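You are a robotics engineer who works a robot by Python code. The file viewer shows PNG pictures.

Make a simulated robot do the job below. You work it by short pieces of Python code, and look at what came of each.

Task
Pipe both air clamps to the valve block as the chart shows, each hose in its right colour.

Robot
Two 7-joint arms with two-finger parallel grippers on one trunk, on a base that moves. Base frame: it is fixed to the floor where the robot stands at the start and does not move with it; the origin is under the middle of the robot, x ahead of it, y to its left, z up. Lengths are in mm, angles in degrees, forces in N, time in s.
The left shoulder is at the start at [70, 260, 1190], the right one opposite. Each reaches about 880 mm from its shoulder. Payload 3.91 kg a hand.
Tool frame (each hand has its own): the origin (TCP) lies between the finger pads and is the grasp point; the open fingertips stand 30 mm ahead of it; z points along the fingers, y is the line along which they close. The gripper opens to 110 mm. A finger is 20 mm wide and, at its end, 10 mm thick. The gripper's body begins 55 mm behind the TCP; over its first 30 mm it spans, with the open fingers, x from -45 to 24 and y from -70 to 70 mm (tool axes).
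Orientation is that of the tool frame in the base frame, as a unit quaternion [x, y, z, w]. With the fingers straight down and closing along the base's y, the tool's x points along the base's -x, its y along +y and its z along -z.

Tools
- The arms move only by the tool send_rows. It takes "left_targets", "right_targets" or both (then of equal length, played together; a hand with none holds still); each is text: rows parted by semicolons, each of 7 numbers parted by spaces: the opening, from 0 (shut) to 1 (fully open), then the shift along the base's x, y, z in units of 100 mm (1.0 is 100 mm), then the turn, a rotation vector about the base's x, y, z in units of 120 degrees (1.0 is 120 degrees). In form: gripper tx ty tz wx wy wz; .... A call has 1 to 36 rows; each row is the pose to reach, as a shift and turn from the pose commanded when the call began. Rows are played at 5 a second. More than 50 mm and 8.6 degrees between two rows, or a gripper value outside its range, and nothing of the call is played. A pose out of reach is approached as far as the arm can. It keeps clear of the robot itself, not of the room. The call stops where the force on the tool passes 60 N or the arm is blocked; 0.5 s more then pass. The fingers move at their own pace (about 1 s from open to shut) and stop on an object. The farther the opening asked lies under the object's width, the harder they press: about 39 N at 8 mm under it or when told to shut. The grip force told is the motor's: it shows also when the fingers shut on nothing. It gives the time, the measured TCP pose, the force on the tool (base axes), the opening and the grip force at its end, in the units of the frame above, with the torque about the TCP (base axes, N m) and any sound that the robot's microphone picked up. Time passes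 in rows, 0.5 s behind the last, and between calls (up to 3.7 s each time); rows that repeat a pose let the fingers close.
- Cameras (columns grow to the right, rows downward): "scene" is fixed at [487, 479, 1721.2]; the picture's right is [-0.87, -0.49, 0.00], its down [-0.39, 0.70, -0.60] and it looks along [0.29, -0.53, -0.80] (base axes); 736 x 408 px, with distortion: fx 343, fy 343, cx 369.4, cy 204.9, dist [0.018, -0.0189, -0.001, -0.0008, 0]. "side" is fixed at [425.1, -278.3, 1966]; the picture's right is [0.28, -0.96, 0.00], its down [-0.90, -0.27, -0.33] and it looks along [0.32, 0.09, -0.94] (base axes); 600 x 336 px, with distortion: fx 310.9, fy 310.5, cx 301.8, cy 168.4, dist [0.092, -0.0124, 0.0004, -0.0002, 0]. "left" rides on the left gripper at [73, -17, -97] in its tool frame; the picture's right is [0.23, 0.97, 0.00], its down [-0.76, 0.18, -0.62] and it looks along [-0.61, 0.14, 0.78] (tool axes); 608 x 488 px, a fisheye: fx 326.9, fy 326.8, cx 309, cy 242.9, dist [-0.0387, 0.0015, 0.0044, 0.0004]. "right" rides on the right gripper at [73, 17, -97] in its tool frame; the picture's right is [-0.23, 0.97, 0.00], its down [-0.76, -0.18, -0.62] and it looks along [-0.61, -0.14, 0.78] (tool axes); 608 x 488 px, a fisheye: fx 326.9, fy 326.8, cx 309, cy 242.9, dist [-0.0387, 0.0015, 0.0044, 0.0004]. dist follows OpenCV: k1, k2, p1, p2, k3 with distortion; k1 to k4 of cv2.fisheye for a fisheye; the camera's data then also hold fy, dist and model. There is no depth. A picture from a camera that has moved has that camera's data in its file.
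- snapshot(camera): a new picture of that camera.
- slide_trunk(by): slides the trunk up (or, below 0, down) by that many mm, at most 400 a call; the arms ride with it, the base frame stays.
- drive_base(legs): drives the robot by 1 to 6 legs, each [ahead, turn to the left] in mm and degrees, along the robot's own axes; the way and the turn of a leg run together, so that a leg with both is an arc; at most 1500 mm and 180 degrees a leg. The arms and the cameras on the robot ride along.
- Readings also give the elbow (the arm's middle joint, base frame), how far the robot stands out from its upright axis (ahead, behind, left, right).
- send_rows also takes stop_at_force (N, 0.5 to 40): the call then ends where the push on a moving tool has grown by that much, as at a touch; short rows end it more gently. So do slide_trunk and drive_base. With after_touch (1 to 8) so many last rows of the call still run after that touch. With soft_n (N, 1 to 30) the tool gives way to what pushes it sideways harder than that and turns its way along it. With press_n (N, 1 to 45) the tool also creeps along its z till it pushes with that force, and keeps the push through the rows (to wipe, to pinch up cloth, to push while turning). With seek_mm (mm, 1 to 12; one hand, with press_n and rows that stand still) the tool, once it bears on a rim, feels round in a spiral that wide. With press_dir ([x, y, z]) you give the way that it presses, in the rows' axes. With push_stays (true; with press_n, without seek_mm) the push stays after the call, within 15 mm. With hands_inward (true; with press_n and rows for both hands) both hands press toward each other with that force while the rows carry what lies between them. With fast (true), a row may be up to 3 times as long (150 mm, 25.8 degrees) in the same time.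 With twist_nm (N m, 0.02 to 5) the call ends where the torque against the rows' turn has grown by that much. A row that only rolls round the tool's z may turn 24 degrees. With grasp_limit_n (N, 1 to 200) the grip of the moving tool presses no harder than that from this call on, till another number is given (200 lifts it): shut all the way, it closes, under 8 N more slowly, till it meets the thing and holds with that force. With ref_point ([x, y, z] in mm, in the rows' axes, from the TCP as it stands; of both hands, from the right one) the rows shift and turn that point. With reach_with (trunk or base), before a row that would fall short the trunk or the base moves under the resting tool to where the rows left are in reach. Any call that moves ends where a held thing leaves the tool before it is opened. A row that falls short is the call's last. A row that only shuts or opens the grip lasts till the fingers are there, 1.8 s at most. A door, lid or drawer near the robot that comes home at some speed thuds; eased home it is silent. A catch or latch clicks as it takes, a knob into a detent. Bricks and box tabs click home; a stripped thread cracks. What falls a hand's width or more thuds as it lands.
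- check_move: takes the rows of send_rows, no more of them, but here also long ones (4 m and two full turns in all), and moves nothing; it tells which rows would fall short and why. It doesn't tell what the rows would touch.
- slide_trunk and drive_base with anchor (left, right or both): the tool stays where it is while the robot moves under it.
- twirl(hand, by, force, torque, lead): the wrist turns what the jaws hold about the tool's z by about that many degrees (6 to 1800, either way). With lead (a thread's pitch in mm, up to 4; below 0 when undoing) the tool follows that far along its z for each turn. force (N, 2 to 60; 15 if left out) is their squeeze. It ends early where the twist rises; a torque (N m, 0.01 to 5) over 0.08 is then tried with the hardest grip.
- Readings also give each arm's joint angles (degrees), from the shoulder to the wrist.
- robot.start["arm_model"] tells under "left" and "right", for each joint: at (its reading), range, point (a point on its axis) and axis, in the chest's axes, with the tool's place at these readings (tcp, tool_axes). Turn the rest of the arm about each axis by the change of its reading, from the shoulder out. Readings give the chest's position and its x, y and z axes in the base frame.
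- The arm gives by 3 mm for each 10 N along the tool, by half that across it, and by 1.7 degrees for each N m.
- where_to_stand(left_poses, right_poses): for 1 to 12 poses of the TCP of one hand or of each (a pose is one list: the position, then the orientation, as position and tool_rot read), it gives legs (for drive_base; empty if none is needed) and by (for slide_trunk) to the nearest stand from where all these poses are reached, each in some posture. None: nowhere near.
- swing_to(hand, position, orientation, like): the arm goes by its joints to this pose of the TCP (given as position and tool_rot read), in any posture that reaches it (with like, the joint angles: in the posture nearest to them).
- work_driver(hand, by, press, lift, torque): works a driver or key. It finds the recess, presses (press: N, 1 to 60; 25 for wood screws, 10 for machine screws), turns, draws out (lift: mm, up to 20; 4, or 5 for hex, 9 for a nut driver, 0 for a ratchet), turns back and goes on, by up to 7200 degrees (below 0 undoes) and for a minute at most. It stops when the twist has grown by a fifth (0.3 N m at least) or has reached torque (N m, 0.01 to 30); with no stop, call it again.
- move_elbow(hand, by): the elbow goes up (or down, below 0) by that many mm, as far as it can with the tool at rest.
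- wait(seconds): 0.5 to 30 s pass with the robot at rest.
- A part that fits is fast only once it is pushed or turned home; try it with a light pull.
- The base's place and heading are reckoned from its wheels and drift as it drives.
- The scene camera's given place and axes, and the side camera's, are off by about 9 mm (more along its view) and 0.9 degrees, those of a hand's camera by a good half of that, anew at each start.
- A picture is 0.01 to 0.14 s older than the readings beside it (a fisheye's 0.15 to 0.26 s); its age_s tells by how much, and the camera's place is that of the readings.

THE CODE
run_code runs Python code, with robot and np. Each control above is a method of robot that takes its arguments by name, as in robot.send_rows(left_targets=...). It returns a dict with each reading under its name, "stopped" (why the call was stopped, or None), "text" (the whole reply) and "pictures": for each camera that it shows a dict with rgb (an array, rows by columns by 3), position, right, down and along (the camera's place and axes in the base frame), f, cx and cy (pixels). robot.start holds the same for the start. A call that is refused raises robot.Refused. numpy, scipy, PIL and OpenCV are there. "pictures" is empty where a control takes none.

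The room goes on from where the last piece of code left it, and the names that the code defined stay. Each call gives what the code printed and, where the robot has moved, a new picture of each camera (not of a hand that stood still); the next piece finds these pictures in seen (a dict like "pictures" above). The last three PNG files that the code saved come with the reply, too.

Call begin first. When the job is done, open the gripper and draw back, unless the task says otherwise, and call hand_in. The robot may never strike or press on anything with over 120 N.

Request:
begin()

```text
The code runs in /workdir/runs/start0.
clock: 0.0
left_position: [453.4, 57.4, 1177.9]
left_tool_rot: [-0.001, 1.0, 0.001, 0.0]
left_force: [0.0, 0.4, -0.5]
left_wrist_torque: [0.02, 0.01, -0.02]
left_opening: 109.9
left_grip_force: 0.1
left_joint angles: [143.1, 5.9, -117.8, 102.4, -56.7, 47.0, -172.5]
left_elbow: [307.8, 272.1, 1482.7]
right_position: [511.7, -409.3, 1090.7]
right_tool_rot: [0.0, 1.0, 0.0, -0.001]
right_force: [0.3, 0.4, 0.0]
right_wrist_torque: [0.04, 0.01, 0.01]
right_opening: 109.9
right_grip_force: 0.0
right_joint angles: [-38.0, 141.6, 31.2, 100.0, -63.0, 34.1, 139.2]
right_elbow: [279.0, -482.7, 1416.8]
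trunk travel left (down, up): [-700.0, 240.0]
robot x, y, heading: [-0.1, -3.3, 0.1]
stands out: [566.0, 284.0, 341.0, 566.0]
chest position: [-0.2, -0.4, 1190.9]
chest axes: [[1.0, 0.0, -0.0002], [0.0, 1.0, 0.0002], [0.0002, -0.0002, 1.0]]
at 0 s; pictures: scene, right, left, side
```

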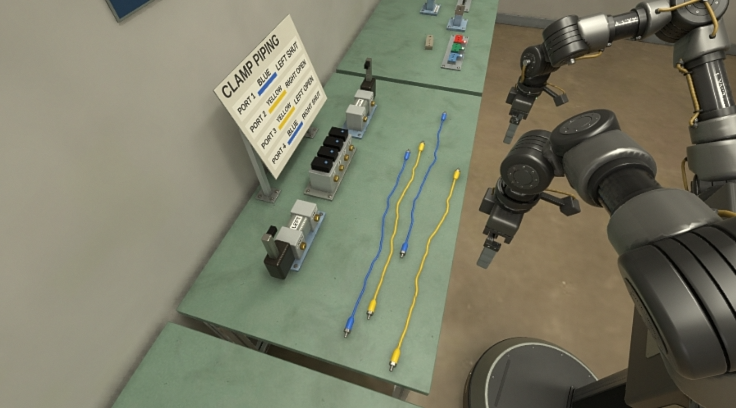

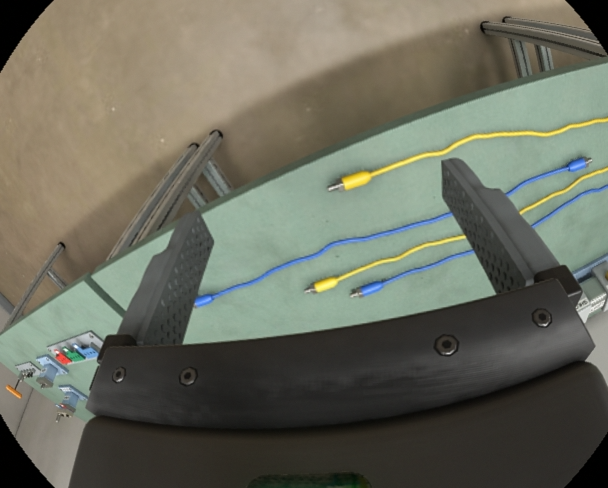

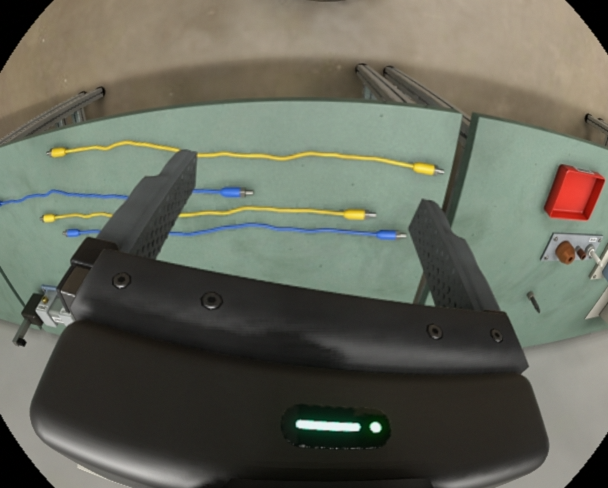

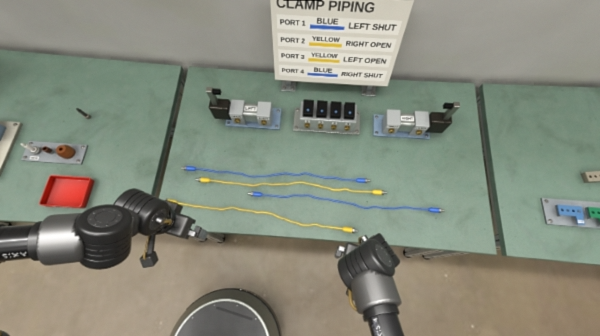

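```python
from PIL import Image
import cv2
st=robot.start
print(st.keys())
for k,v in st.items():
    if k not in('pictures','text'): print(k,v)
for c,p in st['pictures'].items():
    print(c,{k:(v if k!='rgb' else v.shape) for k,v in p.items()})
def crop(p,box,s,name):
    im=Image.fromarray(p['rgb'] if isinstance(p,dict) else p).crop(box)
    im=im.resize((int(im.width*s),int(im.height*s)),Image.LANCZOS); im.save(name)
crop(st['pictures']['side'],(150,0,500,260),4,'a.png')
crop(st['pictures']['scene'],(200,0,500,400),3,'b.png')
```

```text
dict_keys(['stopped', 'text', 'clock', 'left_position', 'left_tool_rot', 'left_force', 'left_wrist_torque', 'left_opening', 'left_grip_force', 'left_joint angles', 'left_elbow', 'right_position', 'right_tool_rot', 'right_force', 'right_wrist_torque', 'right_opening', 'right_grip_force', 'right_joint angles', 'right_elbow', 'trunk travel left (down, up)', 'robot x, y, heading', 'stands out', 'chest position', 'chest axes', 'pictures', 'arm_model'])
stopped None
clock 0.0
left_position [453.4, 57.4, 1177.9]
left_tool_rot [-0.001, 1.0, 0.001, 0.0]
left_force [0.0, 0.4, -0.5]
left_wrist_torque [0.02, 0.01, -0.02]
left_opening 109.9
left_grip_force 0.1
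left_joint angles [143.1, 5.9, -117.8, 102.4, -56.7, 47.0, -172.5]
left_elbow [307.8, 272.1, 1482.7]
right_position [511.7, -409.3, 1090.7]
right_tool_rot [0.0, 1.0, 0.0, -0.001]
right_force [0.3, 0.4, 0.0]
right_wrist_torque [0.04, 0.01, 0.01]
right_opening 109.9
right_grip_force 0.0
right_joint angles [-38.0, 141.6, 31.2, 100.0, -63.0, 34.1, 139.2]
right_elbow [279.0, -482.7, 1416.8]
trunk travel left (down, up) [-700.0, 240.0]
robot x, y, heading [-0.1, -3.3, 0.1]
stands out [566.0, 284.0, 341.0, 566.0]
chest position [-0.2, -0.4, 1190.9]
chest axes [[1.0, 0.0, -0.0002], [0.0, 1.0, 0.0002], [0.0002, -0.0002, 1.0]]
arm_model {'left': {'at': [143.07, 5.9, -117.79, 102.45, -56.72, 47.04, -172.46], 'range': [[-66.0, 170.0], [-23.0, 147.0], [-147.0, 147.0], [2.0, 144.0], [-84.0, 84.0], [-115.0, 115.0], [-172.0, 172.0]], 'point': [[69.8, 188.0, 0.1], [69.8, 260.3, 0.0], [137.6, 272.0, 90.3], [309.2, 272.0, 294.5], [397.1, 64.7, 230.5], [453.3, 57.2, 177.6], [453.3, 57.2, 122.6]], 'axis': [[0.0, -1.0, 0.0002], [-0.7994, 0.0001, 0.6008], [-0.5976, -0.1029, -0.7952], [0.6784, 0.4637, -0.5698], [-0.6757, 0.0892, -0.7318], [0.131, 0.9914, -0.0001], [0.0, 0.0001, 1.0]], 'slides': [False, False, False, False, False, False, False], 'tcp': [453.3, 57.2, -12.4], 'tool_axes': [[-1.0, -0.0002, 0.0], [-0.0002, 1.0, -0.0001], [0.0, -0.0001, -1.0]]}, 'right': {'at': [-38.0, 141.63, 31.21, 100.0, -62.98, 34.11, 139.24], 'range': [[-66.0, 170.0], [-23.0, 147.0], [-147.0, 147.0], [2.0, 144.0], [-84.0, 84.0], [-115.0, 115.0], [-172.0, 172.0]], 'point': [[69.8, -187.6, 0.1], [69.8, -260.0, 0.1], [124.6, -330.4, 70.3], [279.5, -482.2, 225.5], [478.8, -381.2, 155.6], [511.7, -409.6, 91.4], [511.7, -409.6, 36.4]], 'axis': [[0.0, -1.0, 0.0002], [-0.7881, 0.0001, 0.6156], [0.4826, -0.6207, 0.6179],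 [-0.0815, 0.6707, 0.7373], [0.6267, -0.5407, 0.5611], [0.6534, 0.757, -0.0002], [0.0001, -0.0004, -1.0]], 'slides': [False, False, False, False, False, False, False], 'tcp': [511.7, -409.7, -98.6], 'tool_axes': [[-1.0, 0.0006, -0.0001], [0.0006, 1.0, -0.0004], [0.0001, -0.0004, -1.0]]}}
scene {'position': array([ 487. ,  479. , 1721.2]), 'right': array([-0.873 , -0.4877,  0.    ]), 'down': array([-0.3892,  0.6968, -0.6025]), 'along': array([ 0.2938, -0.526 , -0.7981]), 'f': 343.0, 'cx': 369.4, 'cy': 204.9, 'fy': 343.0, 'dist': array([ 0.018 , -0.0189, -0.001 , -0.0008,  0.    ]), 'model': 'radial', 'age_s': 0.094, 'rgb': (408, 736, 3)}
right {'position': array([ 437.9, -393. , 1189.1]), 'right': array([ 2.289e-01,  9.734e-01, -6.000e-04]), 'down': array([ 0.7614, -0.1787,  0.6232]), 'along': array([ 0.6066, -0.1431, -0.7821]), 'f': 326.9, 'cx': 309.0, 'cy': 242.9, 'fy': 326.8, 'dist': array([-0.0387,  0.0015,  0.0044,  0.0004]), 'model': 'fisheye', 'age_s': 0.21, 'rgb': (488, 608, 3)}
left {'position': array([ 380.2,   41. , 1273.5]), 'right': array([-2.268e-01,  9.740e-01, -5.000e-04]), 'down': array([0.7613, 0.1776, 0.6236]), 'along': array([ 0.6074,  0.1411, -0.7817]), 'f': 326.9, 'cx': 309.0, 'cy': 242.9, 'fy': 326.8, 'dist': array([-0.0387,  0.0015,  0.0044,  0.0004]), 'model': 'fisheye', 'age_s': 0.189, 'rgb': (488, 608, 3)}
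side {'position': array([ 425.1, -278.3, 1966. ]), 'right': array([ 0.284 , -0.9588,  0.    ]), 'down': array([-0.904 , -0.2678, -0.3333]), 'along': array([ 0.3196,  0.0947, -0.9428]), 'f': 310.9, 'cx': 301.8, 'cy': 168.4, 'fy': 310.5, 'dist': array([ 0.092 , -0.0124,  0.0004, -0.0002,  0.    ]), 'model': 'radial', 'age_s': 0.045, 'rgb': (336, 600, 3)}
at 0 s; pictures: a.png, b.png
```

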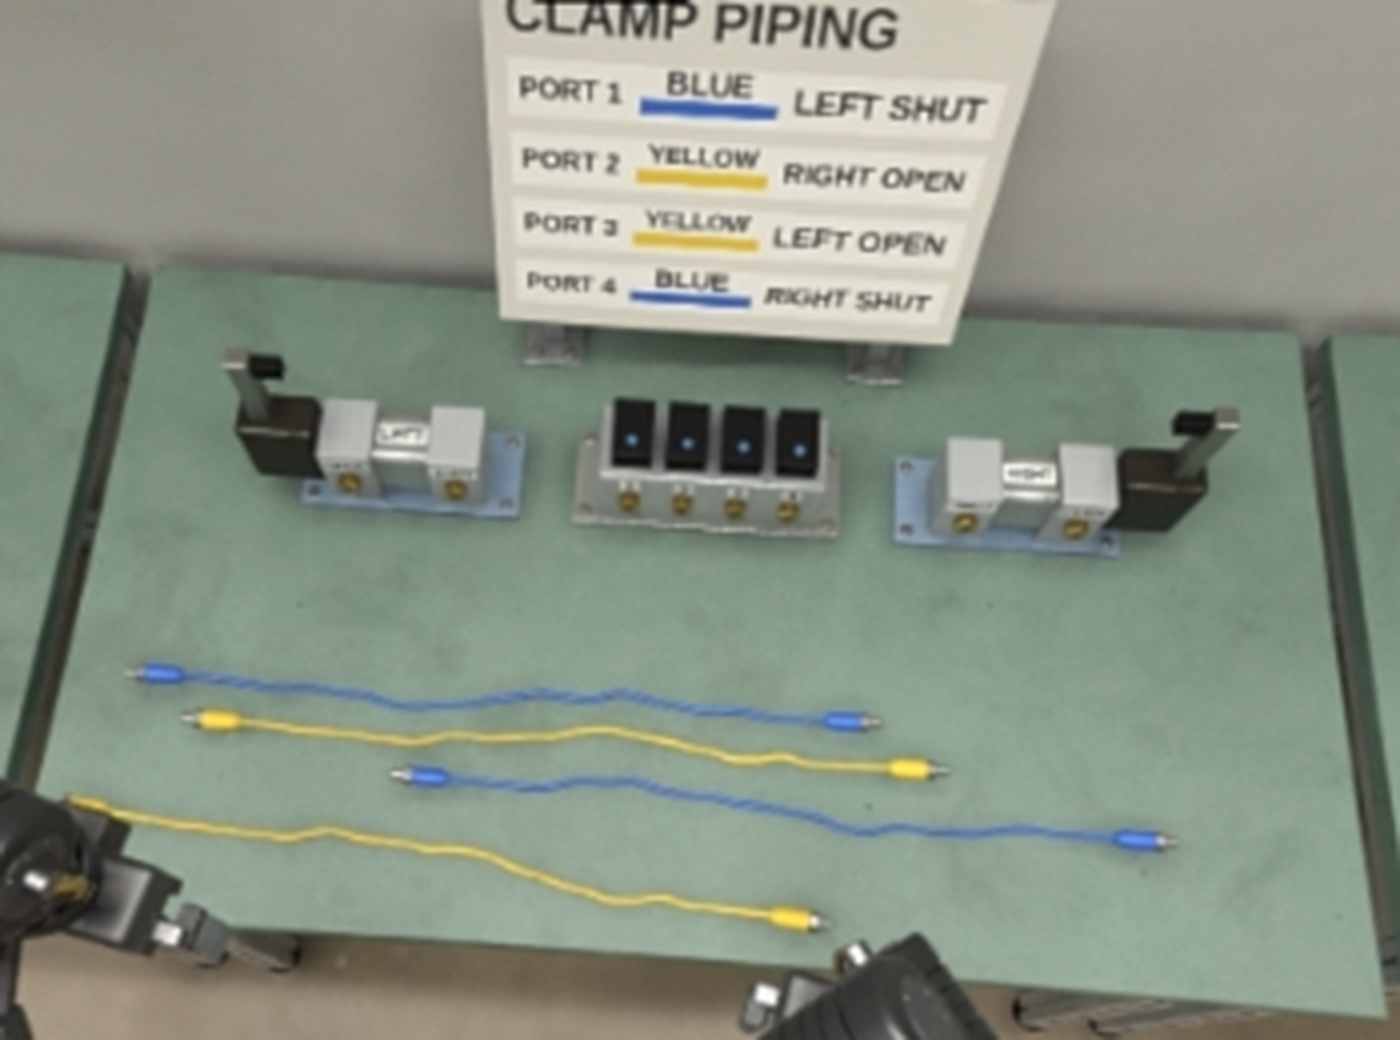

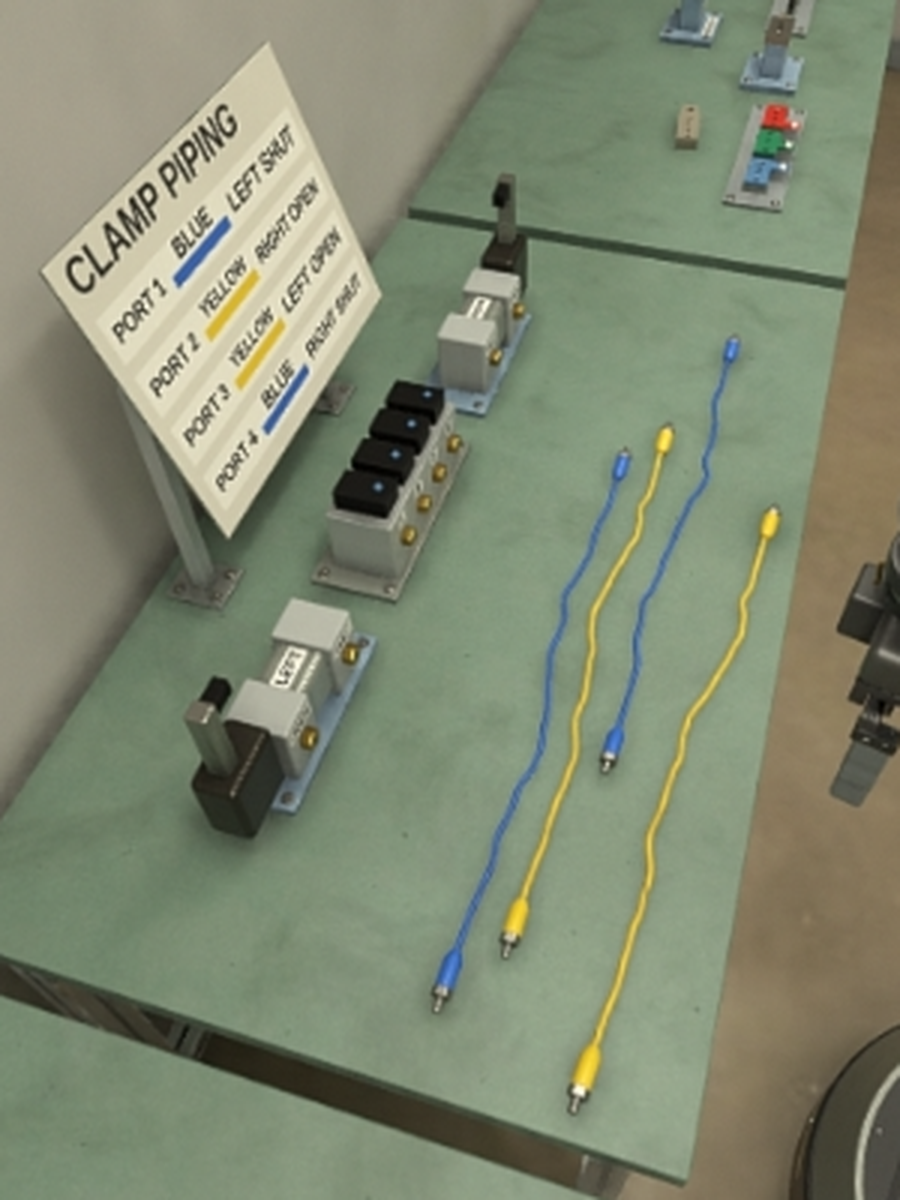

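```python
from scipy.spatial.transform import Rotation as R
np.set_printoptions(precision=1,suppress=True,linewidth=160)
def Kof(p): return np.array([[p['f'],0,p['cx']],[0,p.get('fy',p['f']),p['cy']],[0,0,1.]])
def Rof(p): return np.array([p['right'],p['down'],p['along']]).T
def ray(p,uv):
    pts=np.array([[uv]],float)
    if p['model']=='fisheye': n=cv2.fisheye.undistortPoints(pts,Kof(p),np.array(p['dist'],float))
    else: n=cv2.undistortPoints(pts,Kof(p),np.array(p['dist'],float))
    d=Rof(p)@np.array([n[0,0,0],n[0,0,1],1.]); return np.array(p['position'],float),d/np.linalg.norm(d)
def proj(p,X):
    X=np.atleast_2d(np.array(X,float)); c=(X-p['position'])@Rof(p)
    if p['model']=='fisheye':
        r=np.hypot(c[:,0],c[:,1]); th=np.arctan2(r,c[:,2]); k=p['dist']
        td=th*(1+k[0]*th**2+k[1]*th**4+k[2]*th**6+k[3]*th**8)
        s=td/np.maximum(r,1e-9)
        return np.c_[p['f']*c[:,0]*s+p['cx'],p['fy']*c[:,1]*s+p['cy']]
    uv,_=cv2.projectPoints(c,np.zeros(3),np.zeros(3),Kof(p),np.array(p['dist'],float)); return uv[:,0]
def tri(obs):
    A=np.zeros((3,3));b=np.zeros(3);rs=[]
    for p,uv in obs:
        o,d=ray(p,uv);M=np.eye(3)-np.outer(d,d);A+=M;b+=M@o;rs.append((o,M))
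    X=np.linalg.solve(A,b); return X,[round(float(np.linalg.norm(M@(X-o))),1) for o,M in rs]
def onz(p,uv,z):
    o,d=ray(p,uv); return o+d*(z-o[2])/d[2]
P0=st['pictures']
S=lambda x,y:(P0['side'],(150+x/4-.5+.125,y/4-.5+.125))
C=lambda x,y:(P0['scene'],(200+x/3-.5+1/6,y/3-.5+1/6))
pairs={'Lport a':((349,484),(310,739)),'Lport b':((456,489),(351,654)),'p1':((628,502),(409,536)),'p2':((682,505),(425,503)),'p3':((735,508),(440,472)),'p4':((788,511),(455,443)),'Ra':((964,523),(496,357)),'Rb':((1076,529),(519,310)),
'b1L':((163,674),(449,970)),'b1R':((845,722),(623,465)),'y1L':((218,720),(517,916)),'y1R':((910,768),(665,440)),'b2L':((428,777),(612,745)),'b2R':((1136,840),(731,350)),'y2R':((792,918),(770,523)),
'tabFR':((1385,1015),(845,285)),'tabBL':((157,265),(-10,835)),'tabBR':((1303,333),(408,222)),'signBL':((502,317),(229,538)),'signBR':((950,345),(382,296)),'Larm':((235,355),(202,712)),'Rarm':((1228,416),(505,180))}
for k,(a,b) in pairs.items(): print(k,*tri([S(*a),C(*b)]))
```

```text
Lport a [908.2 134.  862.3] [9.7, 9.7]
Lport b [932.3  31.6 861.7] [10.9, 10.9]
p1 [ 968.4 -134.8  859.1] [10.8, 10.8]
p2 [ 980.1 -186.8  858.8] [11.2, 11.2]
p3 [ 991.2 -237.7  859.1] [11.4, 11.4]
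p4 [1001.6 -288.5  859.4] [12.1, 12.1]
Ra [1039.2 -455.8  855.7] [11.6, 11.6]
Rb [1063.  -560.2  853.4] [12.3, 12.3]
b1L [683.4 248.1 823.5] [8.0, 8.0]
b1R [ 822.8 -394.8  814.9] [10.6, 10.6]
y1L [654.2 178.7 827.9] [7.8, 7.8]
y1R [ 796.4 -464.   812.2] [10.7, 10.7]
b2L [659.  -27.2 815.5] [8.5, 8.5]
b2R [ 790.5 -676.5  807.7] [10.0, 10.0]
y2R [ 627.3 -389.5  816.1] [9.2, 9.2]
tabFR [ 699.8 -900.1  804.4] [9.2, 9.2]
tabBL [1049.7  365.8  931.7] [7.4, 7.4]
tabBR [1385.9 -762.6  784.7] [21.8, 21.8]
signBL [1073.3   21.   953.1] [11.8, 11.8]
signBR [1164.7 -391.7  946.7] [12.8, 12.8]
Larm [ 930.1  215.4 1011.3] [11.3, 11.3]
Rarm [1124.1 -630.   990.6] [13.4, 13.4]
at 0 s; pictures: none, as the robot has not moved
```

```python
r=robot.drive_base(legs=[[0,-53.5],[455,0],[0,65.8]])
print(r['text'])
```

```text
clock: 8.2
left_position: [711.6, -233.3, 1178.1]
left_tool_rot: [-0.094, 0.996, 0.0, 0.0]
left_force: [0.6, 1.0, -0.9]
left_wrist_torque: [0.03, -0.01, 0.0]
left_opening: 109.9
left_grip_force: 0.1
left_joint angles: [143.0, 5.9, -117.7, 102.6, -56.7, 47.0, -172.4]
left_elbow: [531.8, -49.4, 1483.9]
right_position: [856.4, -680.5, 1090.0]
right_tool_rot: [-0.095, 0.995, 0.001, -0.001]
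right_force: [0.2, -0.5, -0.2]
right_wrist_torque: [0.01, 0.02, 0.02]
right_opening: 109.9
right_grip_force: 0.1
right_joint angles: [-38.0, 141.5, 31.1, 100.1, -62.9, 34.0, 139.3]
right_elbow: [642.0, -796.0, 1416.6]
trunk travel left (down, up): [-700.0, 240.0]
robot x, y, heading: [277.3, -374.7, 10.9]
stands out: [565.0, 284.0, 341.0, 567.0]
chest position: [276.4, -375.6, 1190.8]
chest axes: [[0.9819, 0.1893, 0.0], [-0.1893, 0.9819, 0.0007], [0.0001, -0.0007, 1.0]]
at 8 s; pictures: scene, right, left, side
```

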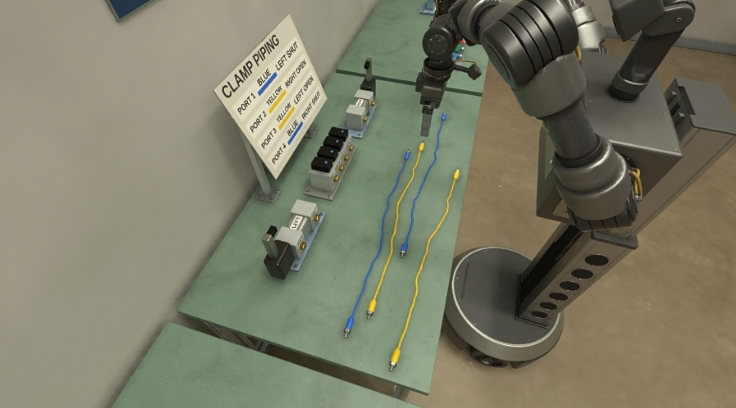

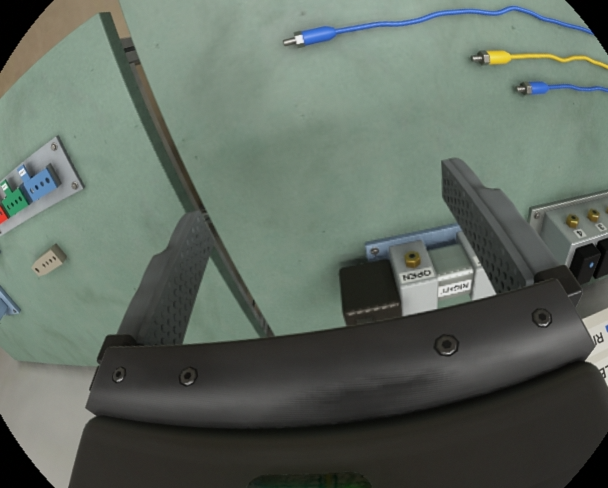

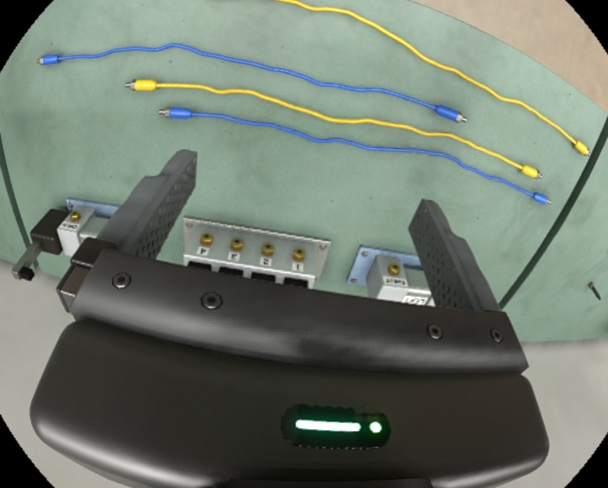

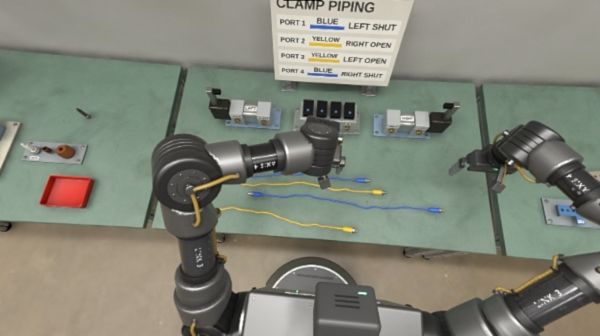

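```python
from scipy.optimize import least_squares
AM=st['arm_model']
def fk(h,q):
    m=AM[h]; Rm=np.eye(3); t=np.zeros(3); pts=[]
    for i in range(7):
        a=np.array(m['axis'][i]);a/=np.linalg.norm(a);p=np.array(m['point'][i])
        pts.append(Rm@p+t)
        Ri=R.from_rotvec(a*np.radians(q[i]-m['at'][i])).as_matrix()
        t=Rm@(p-Ri@p)+t; Rm=Rm@Ri
    return Rm@np.array(m['tcp'])+t, Rm@np.array(m['tool_axes']).T, np.array(pts)
last=r
def chest():
    return np.array(last['chest position']),np.array(last['chest axes']).T
def fkb(h,q):
    c,Rc=chest(); p,Rm,pts=fk(h,q); return c+Rc@p,Rc@Rm,c+pts@Rc.T
for h in('left','right'):
    p,Rm,pts=fkb(h,r[h+'_joint angles']); print(p,r[h+'_position'],R.from_matrix(Rm).as_quat().round(3).tolist(),pts[3],r[h+'_elbow'])
    print(fk(h,[0]*7))
crop(seen['left'],(0,150,608,350),2.5,'a.png')
crop(seen['right'],(250,0,608,340),3,'b.png')
```

```text
[ 709.9 -234.  1177.7] [711.6, -233.3, 1178.1] [-0.094, 0.996, 0.0, -0.001] [ 528.9  -50.2 1485.2] [531.8, -49.4, 1483.9]
(array([  69.9,  260.1, -877.9]), array([[-1.,  0., -0.],
       [ 0.,  1., -0.],
       [ 0., -0., -1.]]), array([[  69.8,  188. ,    0.1],
       [  69.7,  260.3,    0.2],
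       [  69.8,  260.3, -113.4],
       [ 100.8,  260.2, -378.3],
       [  69.8,  260.1, -610.3],
       [  69.9,  260.2, -687.9],
       [  69.9,  260.2, -742.9]]))
[ 856.1 -681.8 1091. ] [856.4, -680.5, 1090.0] [-0.094, 0.996, 0.0, -0.0] [ 642.  -797.1 1415.5] [642.0, -796.0, 1416.6]
(array([  69.9, -260.2, -877.9]), array([[-1., -0.,  0.],
       [-0.,  1., -0.],
       [-0., -0., -1.]]), array([[  69.8, -187.6,    0.1],
       [  69.8, -260. ,    0.1],
       [  69.8, -260.1, -113.4],
       [ 100.9, -260.1, -378.3],
       [  69.8, -260.1, -610.3],
       [  69.9, -260.1, -687.9],
       [  69.9, -260.2, -742.9]]))
at 8 s; pictures: a.png, b.png
```

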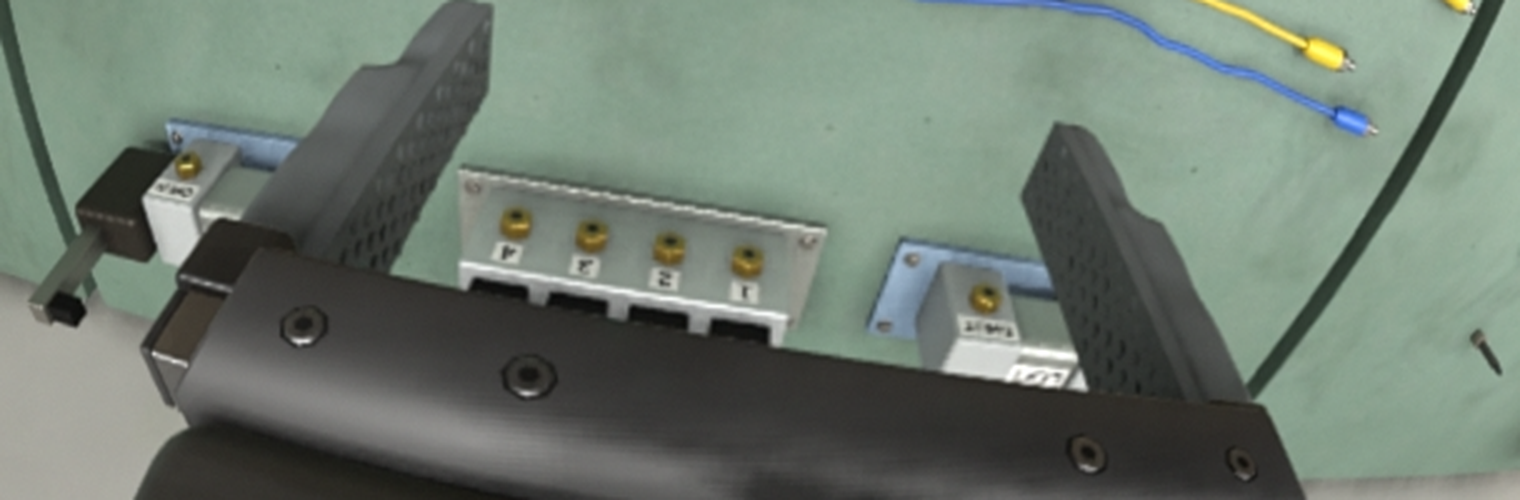

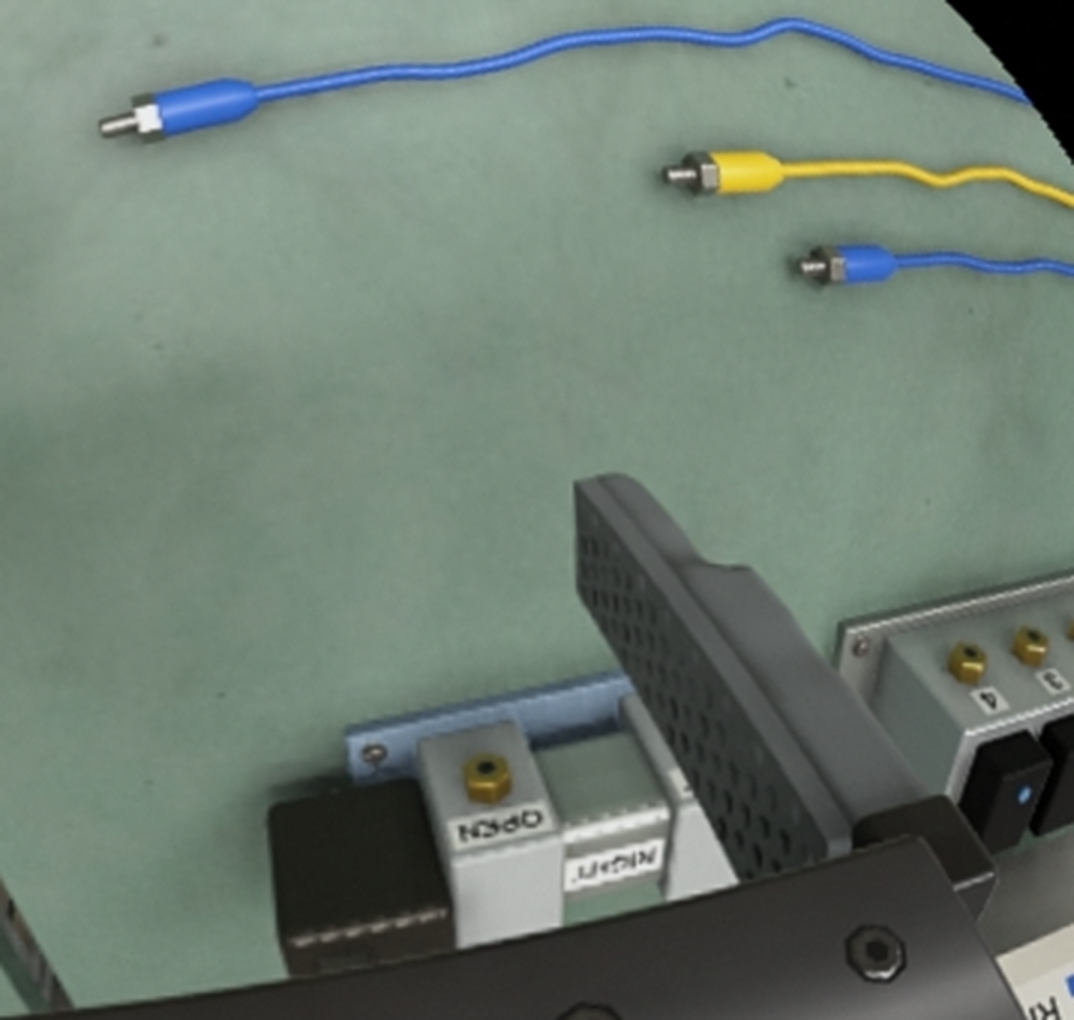

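```python
PSI=12.4; O=np.array([985,-212,0.])
def RT(): return R.from_euler('z',PSI,degrees=True).as_matrix()
def W(u,v,z): return O+RT()@np.array([u,v,z],float)
def T(X): return (np.array(X,float)-O)@RT()
def ori(head,lean,B=True):
    a=np.radians(head+PSI);l=np.radians(lean);e=np.array([np.cos(a),np.sin(a),0]);up=np.array([0,0,1.])
    z=e*np.sin(l)-up*np.cos(l);x=(e*np.cos(l)+up*np.sin(l))*(1 if B else -1)
    return np.array([x,np.cross(z,x),z]).T
def ik(h,p,Rm,q0,w=0.02,dz=0):
    rg=np.array(AM[h]['range']);mid=rg.mean(1);half=(rg[:,1]-rg[:,0])/2
    def f(q):
        pp,RR,_=fkb(h,q)
        return np.r_[(pp+[0,0,dz]-p),300*R.from_matrix(RR@Rm.T).as_rotvec(),3*((q-mid)/half)**3,w*(q-q0)]
    s=least_squares(f,np.clip(q0,rg[:,0]+1,rg[:,1]-1),bounds=(rg[:,0],rg[:,1]))
    q=s.x; return q,np.linalg.norm(s.fun[:6]),np.min(np.minimum(q-rg[:,0],rg[:,1]-q))
rng=np.random.default_rng(0)
def sols(h,p,Rm,n=14,dz=0):
    rg=np.array(AM[h]['range']);out=[]
    for i in range(n):
        q,e,m=ik(h,p,Rm,rng.uniform(rg[:,0],rg[:,1]),w=0,dz=dz)
        if e<2 and not any(np.abs(q-o[0]).max()<10 for o in out): out.append((q,m))
    return sorted(out,key=lambda o:-o[1])
print(T(last['chest position']))
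for B in (True,False):
  for h,pos,hd in(('left',(-60,249,870),0),('left',(-200,510,830),90),('left',(-280,250,830),90),('right',(-60,79,870),0),('right',(-60,-357,870),0),('right',(-200,-144,830),-90)):
    print(B,h,pos,hd)
    for q,m in sols(h,W(*pos),ori(hd,30,B)): print('    ',q.round(),round(m),T(fkb(h,q)[2][3]).round())
```

```text
[-727.2   -7.6 1190.8]
True left (-60, 249, 870) 0
     [ 85.  36. -99.  88. -58. -27. -41.] 26 [-323.  439. 1158.]
     [  35.   -2.   17.   89.  -55.  -96. -141.] 19 [-407.  237.  900.]
     [ 36.   4. -15.  89.  56. -96. 141.] 19 [-406.  264.  901.]
True left (-200, 510, 830) 90
     [  96.   43. -131.   85.  -74.  -14.   46.] 10 [-352.  485. 1200.]
     [ 87. -14. 113.  92.  37.   4. 104.] 9 [-280.  177. 1157.]
     [  22.   29.   -2.   94.   -5. -113.  -93.] 2 [-494.  431.  896.]
True left (-280, 250, 830) 90
     [ 100.    8. -139.  111.  -71.   -1.   99.] 8 [-274.  271. 1237.]
True right (-60, 79, 870) 0
     [ 62. -17. -47.  46. -50. -73. -85.] 6 [-338. -146. 1040.]
True right (-60, -357, 870) 0
     [ 82.  42. -93.  83. -56. -23. -57.] 28 [-371. -506. 1145.]
     [ 38.   2.   0.  84.  52. -93. 126.] 22 [-406. -287.  913.]
     [ 98. -18. 126.  85.  46. -17.  22.] 5 [-295. -187. 1227.]
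     [ 69. -23.  67.  78.  76. -44.  49.] 0 [-321. -157. 1073.]
True right (-200, -144, 830) -90
     [  96.  -13. -137.   74.  -75.   15.   82.] 9 [-298. -172. 1207.]
False left (-60, 249, 870) 0
     [ 81.  36. -91.  88. -62. -30. 136.] 22 [-327.  442. 1138.]
     [ 32.   3.  -8.  92.  29. -95. -20.] 20 [-421.  259.  889.]
False left (-200, 510, 830) 90
     [ 84. -15. 107.  91.  42.   2. -73.] 8 [-283.  172. 1140.]
     [  22.   32.   -7.   94.    4. -113.   82.] 2 [-496.  442.  902.]
False left (-280, 250, 830) 90
     [ 101.    8. -139.  111.  -71.   -1.  -81.] 8 [-274.  271. 1237.]
False right (-60, 79, 870) 0
     [ 59. -17. -44.  49. -43. -77.  87.] 6 [-345. -146. 1025.]
False right (-60, -357, 870) 0
     [ 36.   1.   5.  87.  29. -93. -35.] 22 [-419. -286.  901.]
     [  91.  -22.  109.   83.   56.  -24. -150.] 1 [-300. -163. 1184.]
False right (-200, -144, 830) -90
at 8 s; pictures: none, as the robot has not moved
```

```python
GR={'left':1.0,'right':1.0}
LOG=[]
def pose(h): return np.array(last[h+'_position']),R.from_quat(last[h+'_tool_rot']).as_matrix()
def upd(r):
    global last
    if 'left_position' in r or 'right_position' in r:
        l=dict(last); l.update({k:v for k,v in r.items()}); last=l
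    return r
def mkrows(h,wps,g=None,mm=30,deg=6,hold=0):
    p0,R0=pose(h);rows=[];pp,RP=p0,R0
    g=GR[h] if g is None else g
    for p,Rm in wps:
        p=pp if p is None else np.array(p,float); Rm=RP if Rm is None else Rm
        rv=R.from_matrix(Rm@RP.T).as_rotvec()
        n=max(1,int(np.ceil(max(np.linalg.norm(p-pp)/mm,np.degrees(np.linalg.norm(rv))/deg))))
        for i in range(1,n+1):
            pi=pp+(p-pp)*i/n;Ri=R.from_rotvec(rv*i/n).as_matrix()@RP
            rows.append([g,*((pi-p0)/100),*(np.degrees(R.from_matrix(Ri@R0.T).as_rotvec())/120)])
        pp,RP=p,Rm
    rows+= [rows[-1]]*hold
    return rows
def txt(rows): return '; '.join(' '.join('%.5f'%x for x in r) for r in rows)
def rep(h,r=None):
    p,Rm=pose(h); z=Rm[:,2]@RT()
    print(h,'T',T(p),'lean %.1f'%np.degrees(np.arccos(np.clip(-z[2],-1,1))),'yawY %.1f'%(np.degrees(np.arctan2(*(Rm[:,1]@RT())[1::-1]))),'F',np.array(last[h+'_force'])@RT(),'open',last[h+'_opening'],'gf',last[h+'_grip_force'],'q',np.round(last[h+'_joint angles']).astype(int).tolist(),'elb',T(last[h+'_elbow']).round(), 'stopped',last['stopped'])
    if r is not None:
        for ln in r['text'].split('\n'):
            if not ln.startswith(('left_','right_','clock','trunk','robot x','stands','chest')): print('   >',ln)
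def move(h,wps,g=None,mm=30,deg=6,hold=0,quiet=False,**kw):
    if g is not None: GR[h]=g
    rows=mkrows(h,wps,g,mm,deg,hold)
    assert len(rows)<=36,len(rows)
    r=upd(robot.send_rows(**{h+'_targets':txt(rows)},**kw))
    if not quiet: rep(h,r)
    return r
def check(h,wps,**k):
    r=robot.check_move(**{h+'_targets':txt(mkrows(h,wps,**k))}); print(r['text']); return r
VIEWS=[]
def snap(h,name=None,store=True):
    r=robot.snapshot(camera=h); p=r['pictures'][h]; p['hand']=h; p['tp'],p['tR']=pose(h)
    if store: VIEWS.append(p)
    if name: Image.fromarray(p['rgb']).save(name)
    return p
snap('left');snap('right')
r=robot.snapshot(camera='left'); print(r.keys(), r['text'])
check('left',[(W(-200,200,1000),ori(0,15,False))])
check('right',[(W(-200,-280,1000),ori(0,15,False))])
```

```text
dict_keys(['stopped', 'text', 'taken', 'pictures']) taken
left hand would fall short: row 7, 8, 9 (row 7: joint 3, 7 at its end (1 is at the shoulder); short by 9.0 mm and 0.0 degrees; the last pose is in reach with the trunk moved by 50.0 mm; with reach_with the robot looks for a place from which the rows are in reach)
every row is in reach
at 8 s; pictures: scene, side
```

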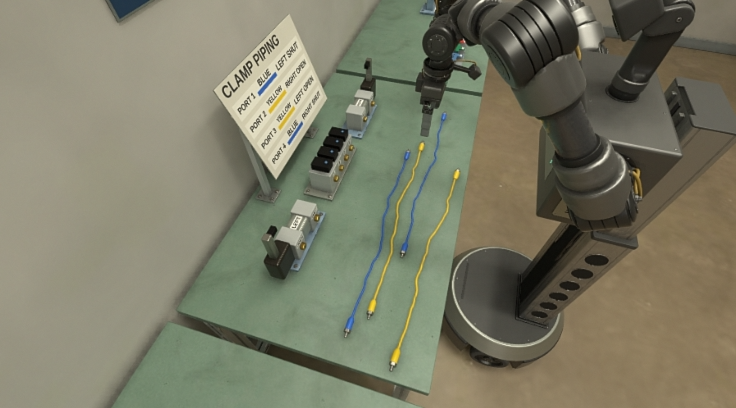

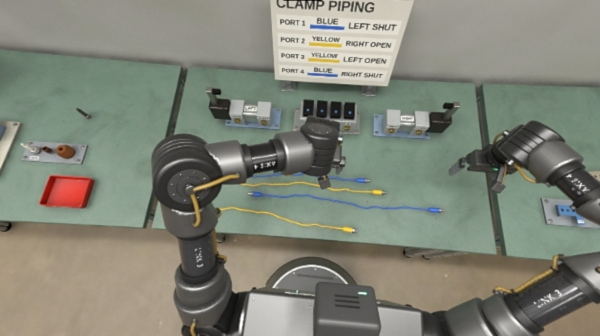

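```python
QN=np.array([90,35,-100,90,-55,-20,-45.])
def swing(h,p,Rm,q0):
    q,e,m=ik(h,p,Rm,np.array(q0,float)); print('ik',q.round(),round(e,1),round(m))
    r=upd(robot.swing_to(hand=h,position=[float(x) for x in p],orientation=R.from_matrix(Rm).as_quat().tolist(),like=[float(x) for x in q])); rep(h,r); return r
swing('left',W(-200,250,1080),ori(0,25,False),[95,35,-100,100,-55,-20,130])
snap('left','a.png')
```

```text
ik [ 118.   42. -100.  123.  -83.   -3.  172.] 1.6 0
left T [-199.9  250.2 1079.2] lean 25.1 yawY 89.9 F [-0.3 -0.1 -0.2] open 109.9 gf 0.0 q [118, 42, -99, 124, -84, -3, 173] elb [-373.  473. 1325.] stopped None
at 15 s; pictures: scene, left, side, a.png
```

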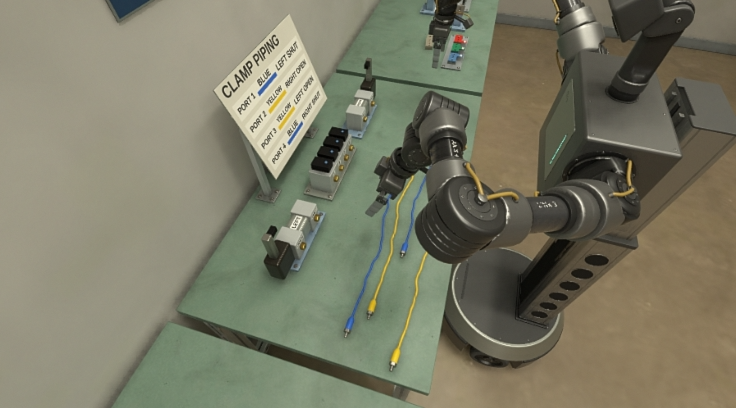

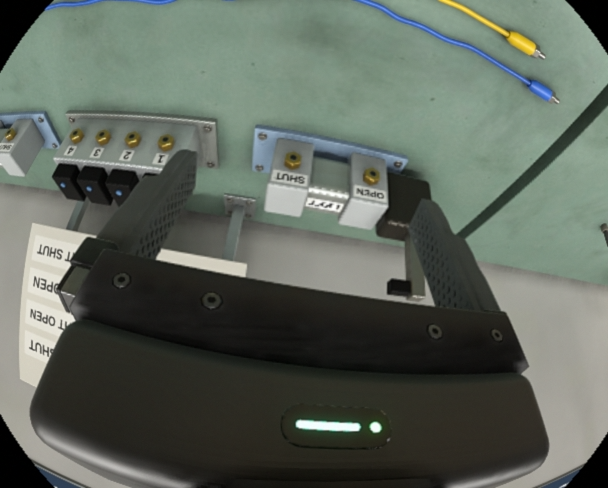

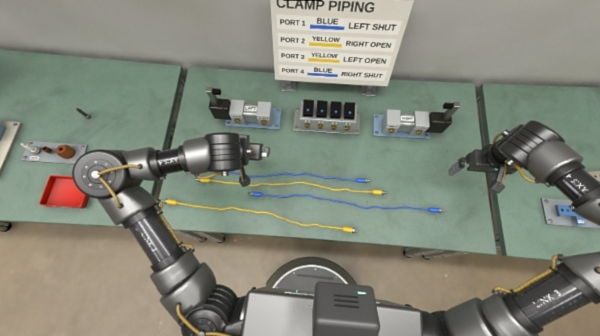

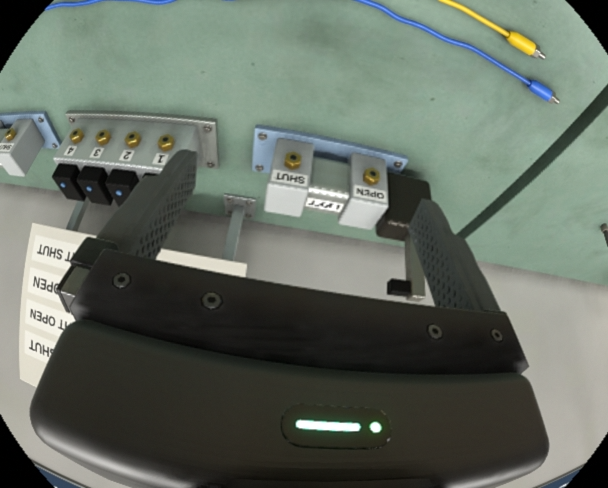

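```python
for i,(pos,hd,ln) in enumerate([((-100,290,930),0,10),((-110,70,930),-15,10),((-150,150,1000),-45,15)]):
    c=check('left',[(W(*pos),ori(hd,ln,False))])
    if 'every row' in c['text']:
        move('left',[(W(*pos),ori(hd,ln,False))],hold=2); snap('left','v%d.png'%i)
```

```text
every row is in reach
left T [-99.7 288.2 931.5] lean 10.0 yawY 89.9 F [-0.  -0.1 -0.3] open 109.9 gf 0.0 q [104, 34, -116, 86, -66, 5, 143] elb [-324.  434. 1256.] stopped None
   > left joints allow a turn about the tool's z of: [320.0, -30.0]
every row is in reach
left T [-110.5   73.2  930.5] lean 9.6 yawY 75.2 F [ 0.1  0.5 -0.3] open 109.9 gf 0.1 q [101, 10, -112, 80, -67, 6, 148] elb [-276.  275. 1250.] stopped None
   > left joints allow a turn about the tool's z of: [340.0, -30.0]
every row is in reach
left T [-149.2  146.9  998.9] lean 15.4 yawY 44.9 F [ 0.7 -0.6  0.2] open 109.9 gf 0.1 q [111, 28, -111, 102, -62, 8, 121] elb [-320.  397. 1307.] stopped None
   > left joints allow a turn about the tool's z of: [300.0, -50.0]
at 21 s; pictures: scene, left, side, v0.png, v1.png, v2.png
```

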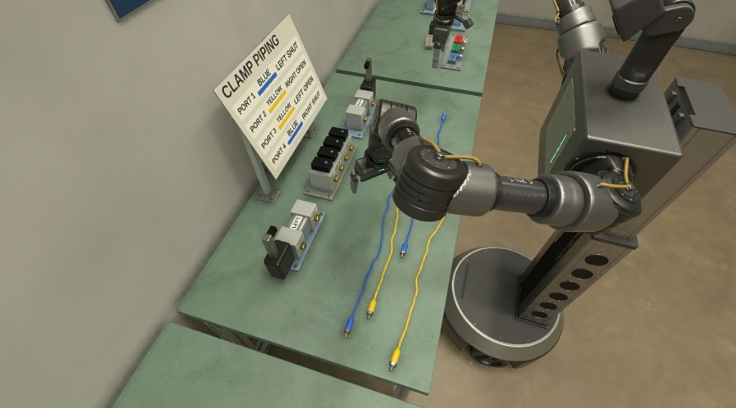

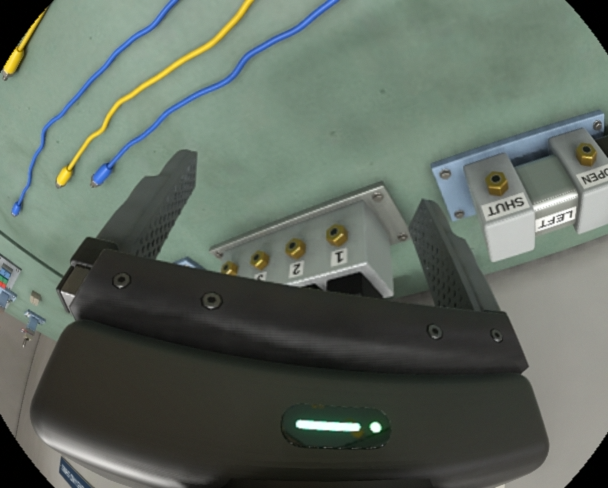

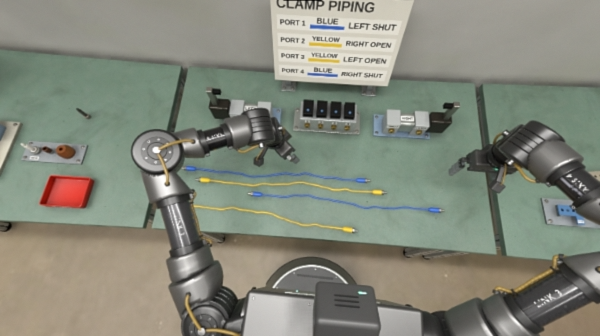

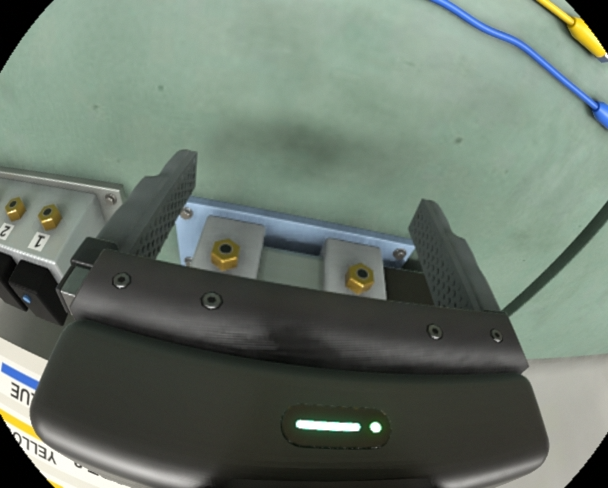

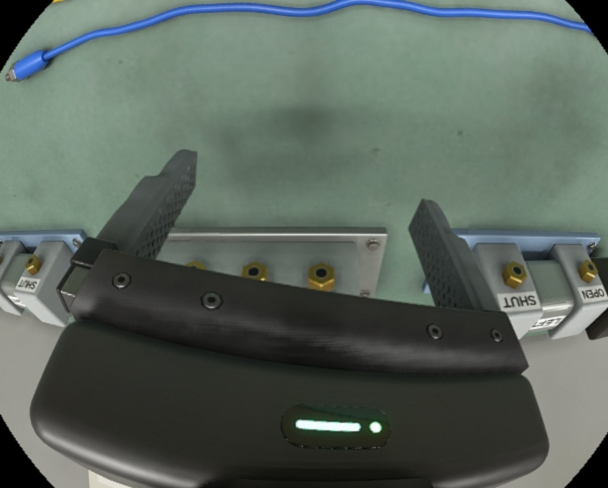

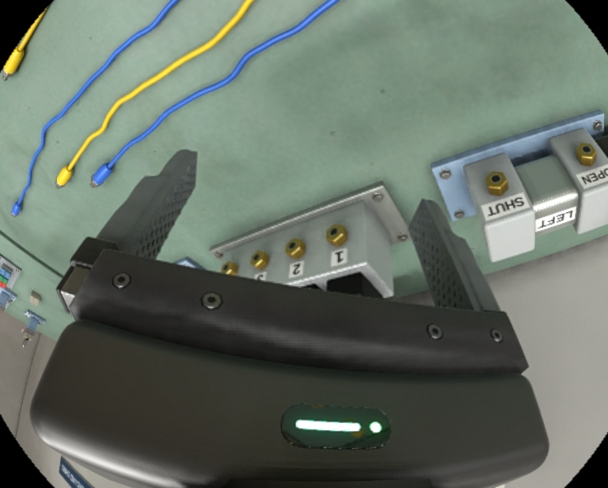

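```python
plan=[[(W(-150,200,1000),ori(-110,10,False))],[(W(-150,200,980),ori(0,10,True)),(W(-130,200,940),ori(0,45,True))],[(W(-90,300,910),ori(0,45,True))],[(W(-90,90,910),ori(-15,45,True))]]
for i,wp in enumerate(plan):
    c=check('left',wp)
    if 'every row' in c['text']:
        move('left',wp,hold=2); snap('left','v%d.png'%i)
    else: break
```

```text
every row is in reach
left T [-149.4  203.2  999.1] lean 9.9 yawY -20.2 F [ 0.1  1.  -0.4] open 109.9 gf 0.0 q [116, 26, -125, 90, -59, 31, 46] elb [-325.  389. 1329.] stopped None
   > left joints allow a turn about the tool's z of: [220.0, -130.0]
every row is in reach
left T [-130.2  197.2  942.1] lean 45.0 yawY -90.2 F [-0.6  0.2  0.2] open 109.9 gf 0.1 q [107, 29, -125, 118, -55, -44, -5] elb [-313.  402. 1271.] stopped None
   > left joints allow a turn about the tool's z of: [170.0, -180.0]
every row is in reach
left T [-90.  301.8 909.2] lean 45.3 yawY -89.7 F [-0.8 -0.8 -0.1] open 109.9 gf 0.1 q [100, 46, -124, 108, -36, -40, -38] elb [-365.  502. 1222.] stopped None
   > left joints allow a turn about the tool's z of: [140.0, -220.0]
every row is in reach
left T [-90.5  90.4 909.6] lean 44.8 yawY -105.1 F [0.1 0.4 0.2] open 109.9 gf 0.1 q [97, 21, -118, 103, -43, -40, -31] elb [-289.  350. 1219.] stopped None
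   > left joints allow a turn about the tool's z of: [150.0, -250.0]
at 32 s; pictures: scene, left, side, v1.png, v2.png, v3.png
```

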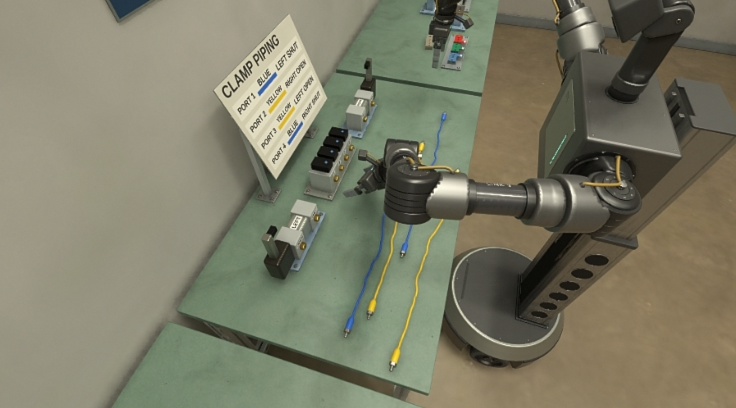

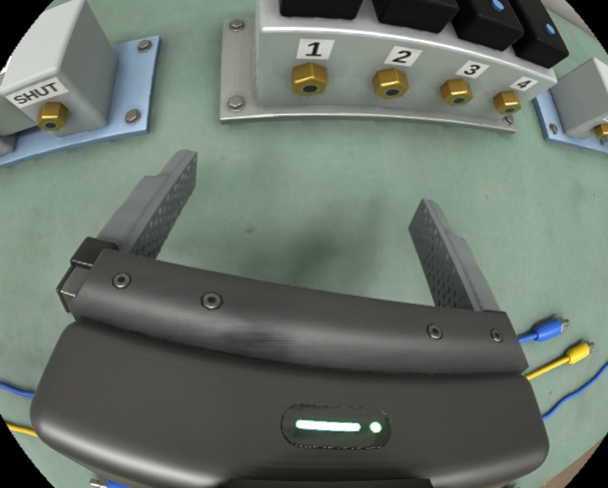

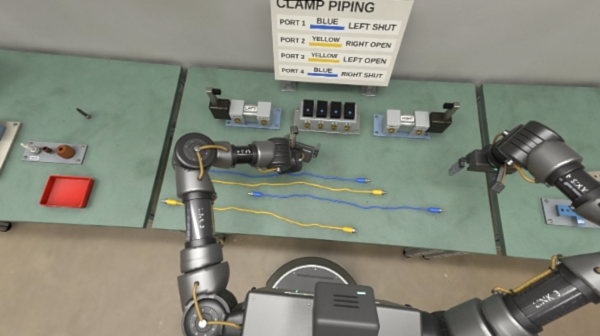

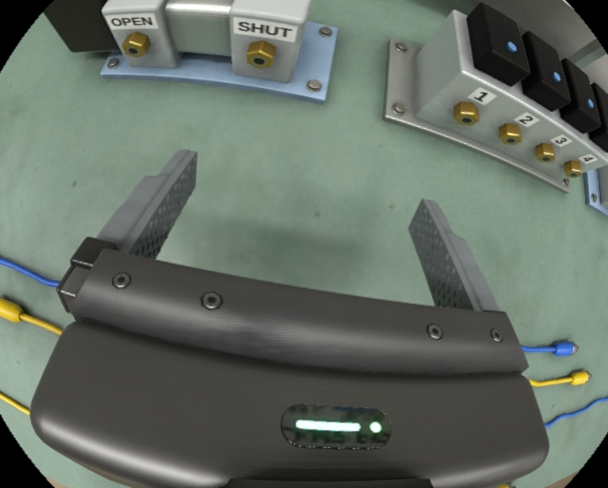

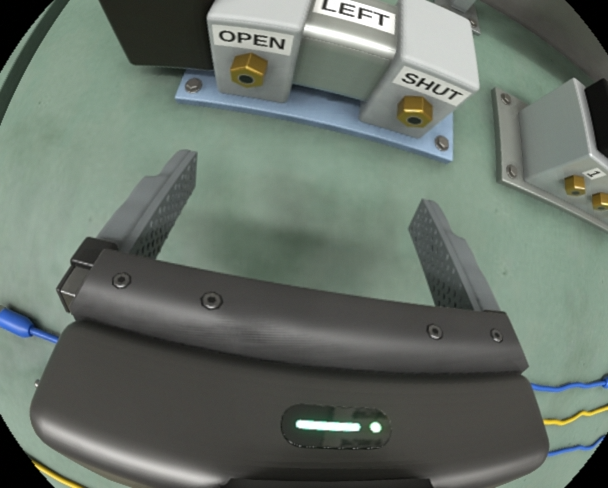

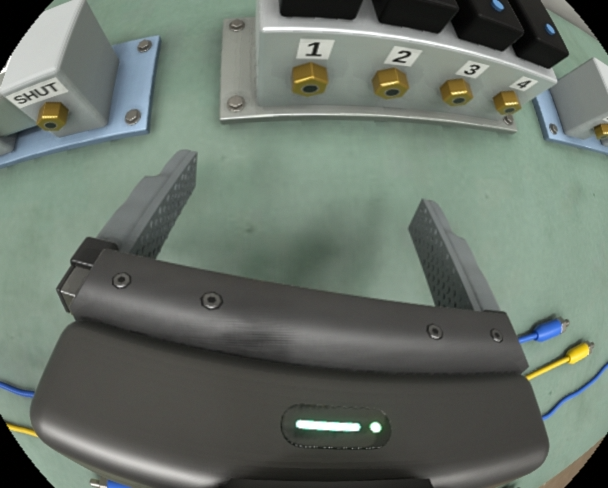

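```python
move('left',[(W(-150,320,980),ori(0,30,True))],hold=2); snap('left')
try:
    swing('right',W(-200,-400,1080),ori(0,5,False),[118,42,-110,100,-65,20,140])
    snap('right')
except robot.Refused as e: print('REF',e)
```

```text
left T [-149.7  319.4  981.4] lean 30.1 yawY -90.3 F [0.7 0.  0.2] open 109.9 gf 0.1 q [114, 49, -121, 116, -60, -18, -26] elb [-391.  514. 1284.] stopped None
   > left joints allow a turn about the tool's z of: [150.0, -200.0]
ik [ 131.   43. -129.   99.  -73.   24.  140.] 0.0 11
right T [-199.4 -401.1 1079.3] lean 5.2 yawY 90.0 F [0.1 0.5 0. ] open 109.9 gf 0.1 q [130, 43, -127, 99, -75, 23, 139] elb [-438. -521. 1364.] stopped None
at 41 s; pictures: scene, right, left, side
```

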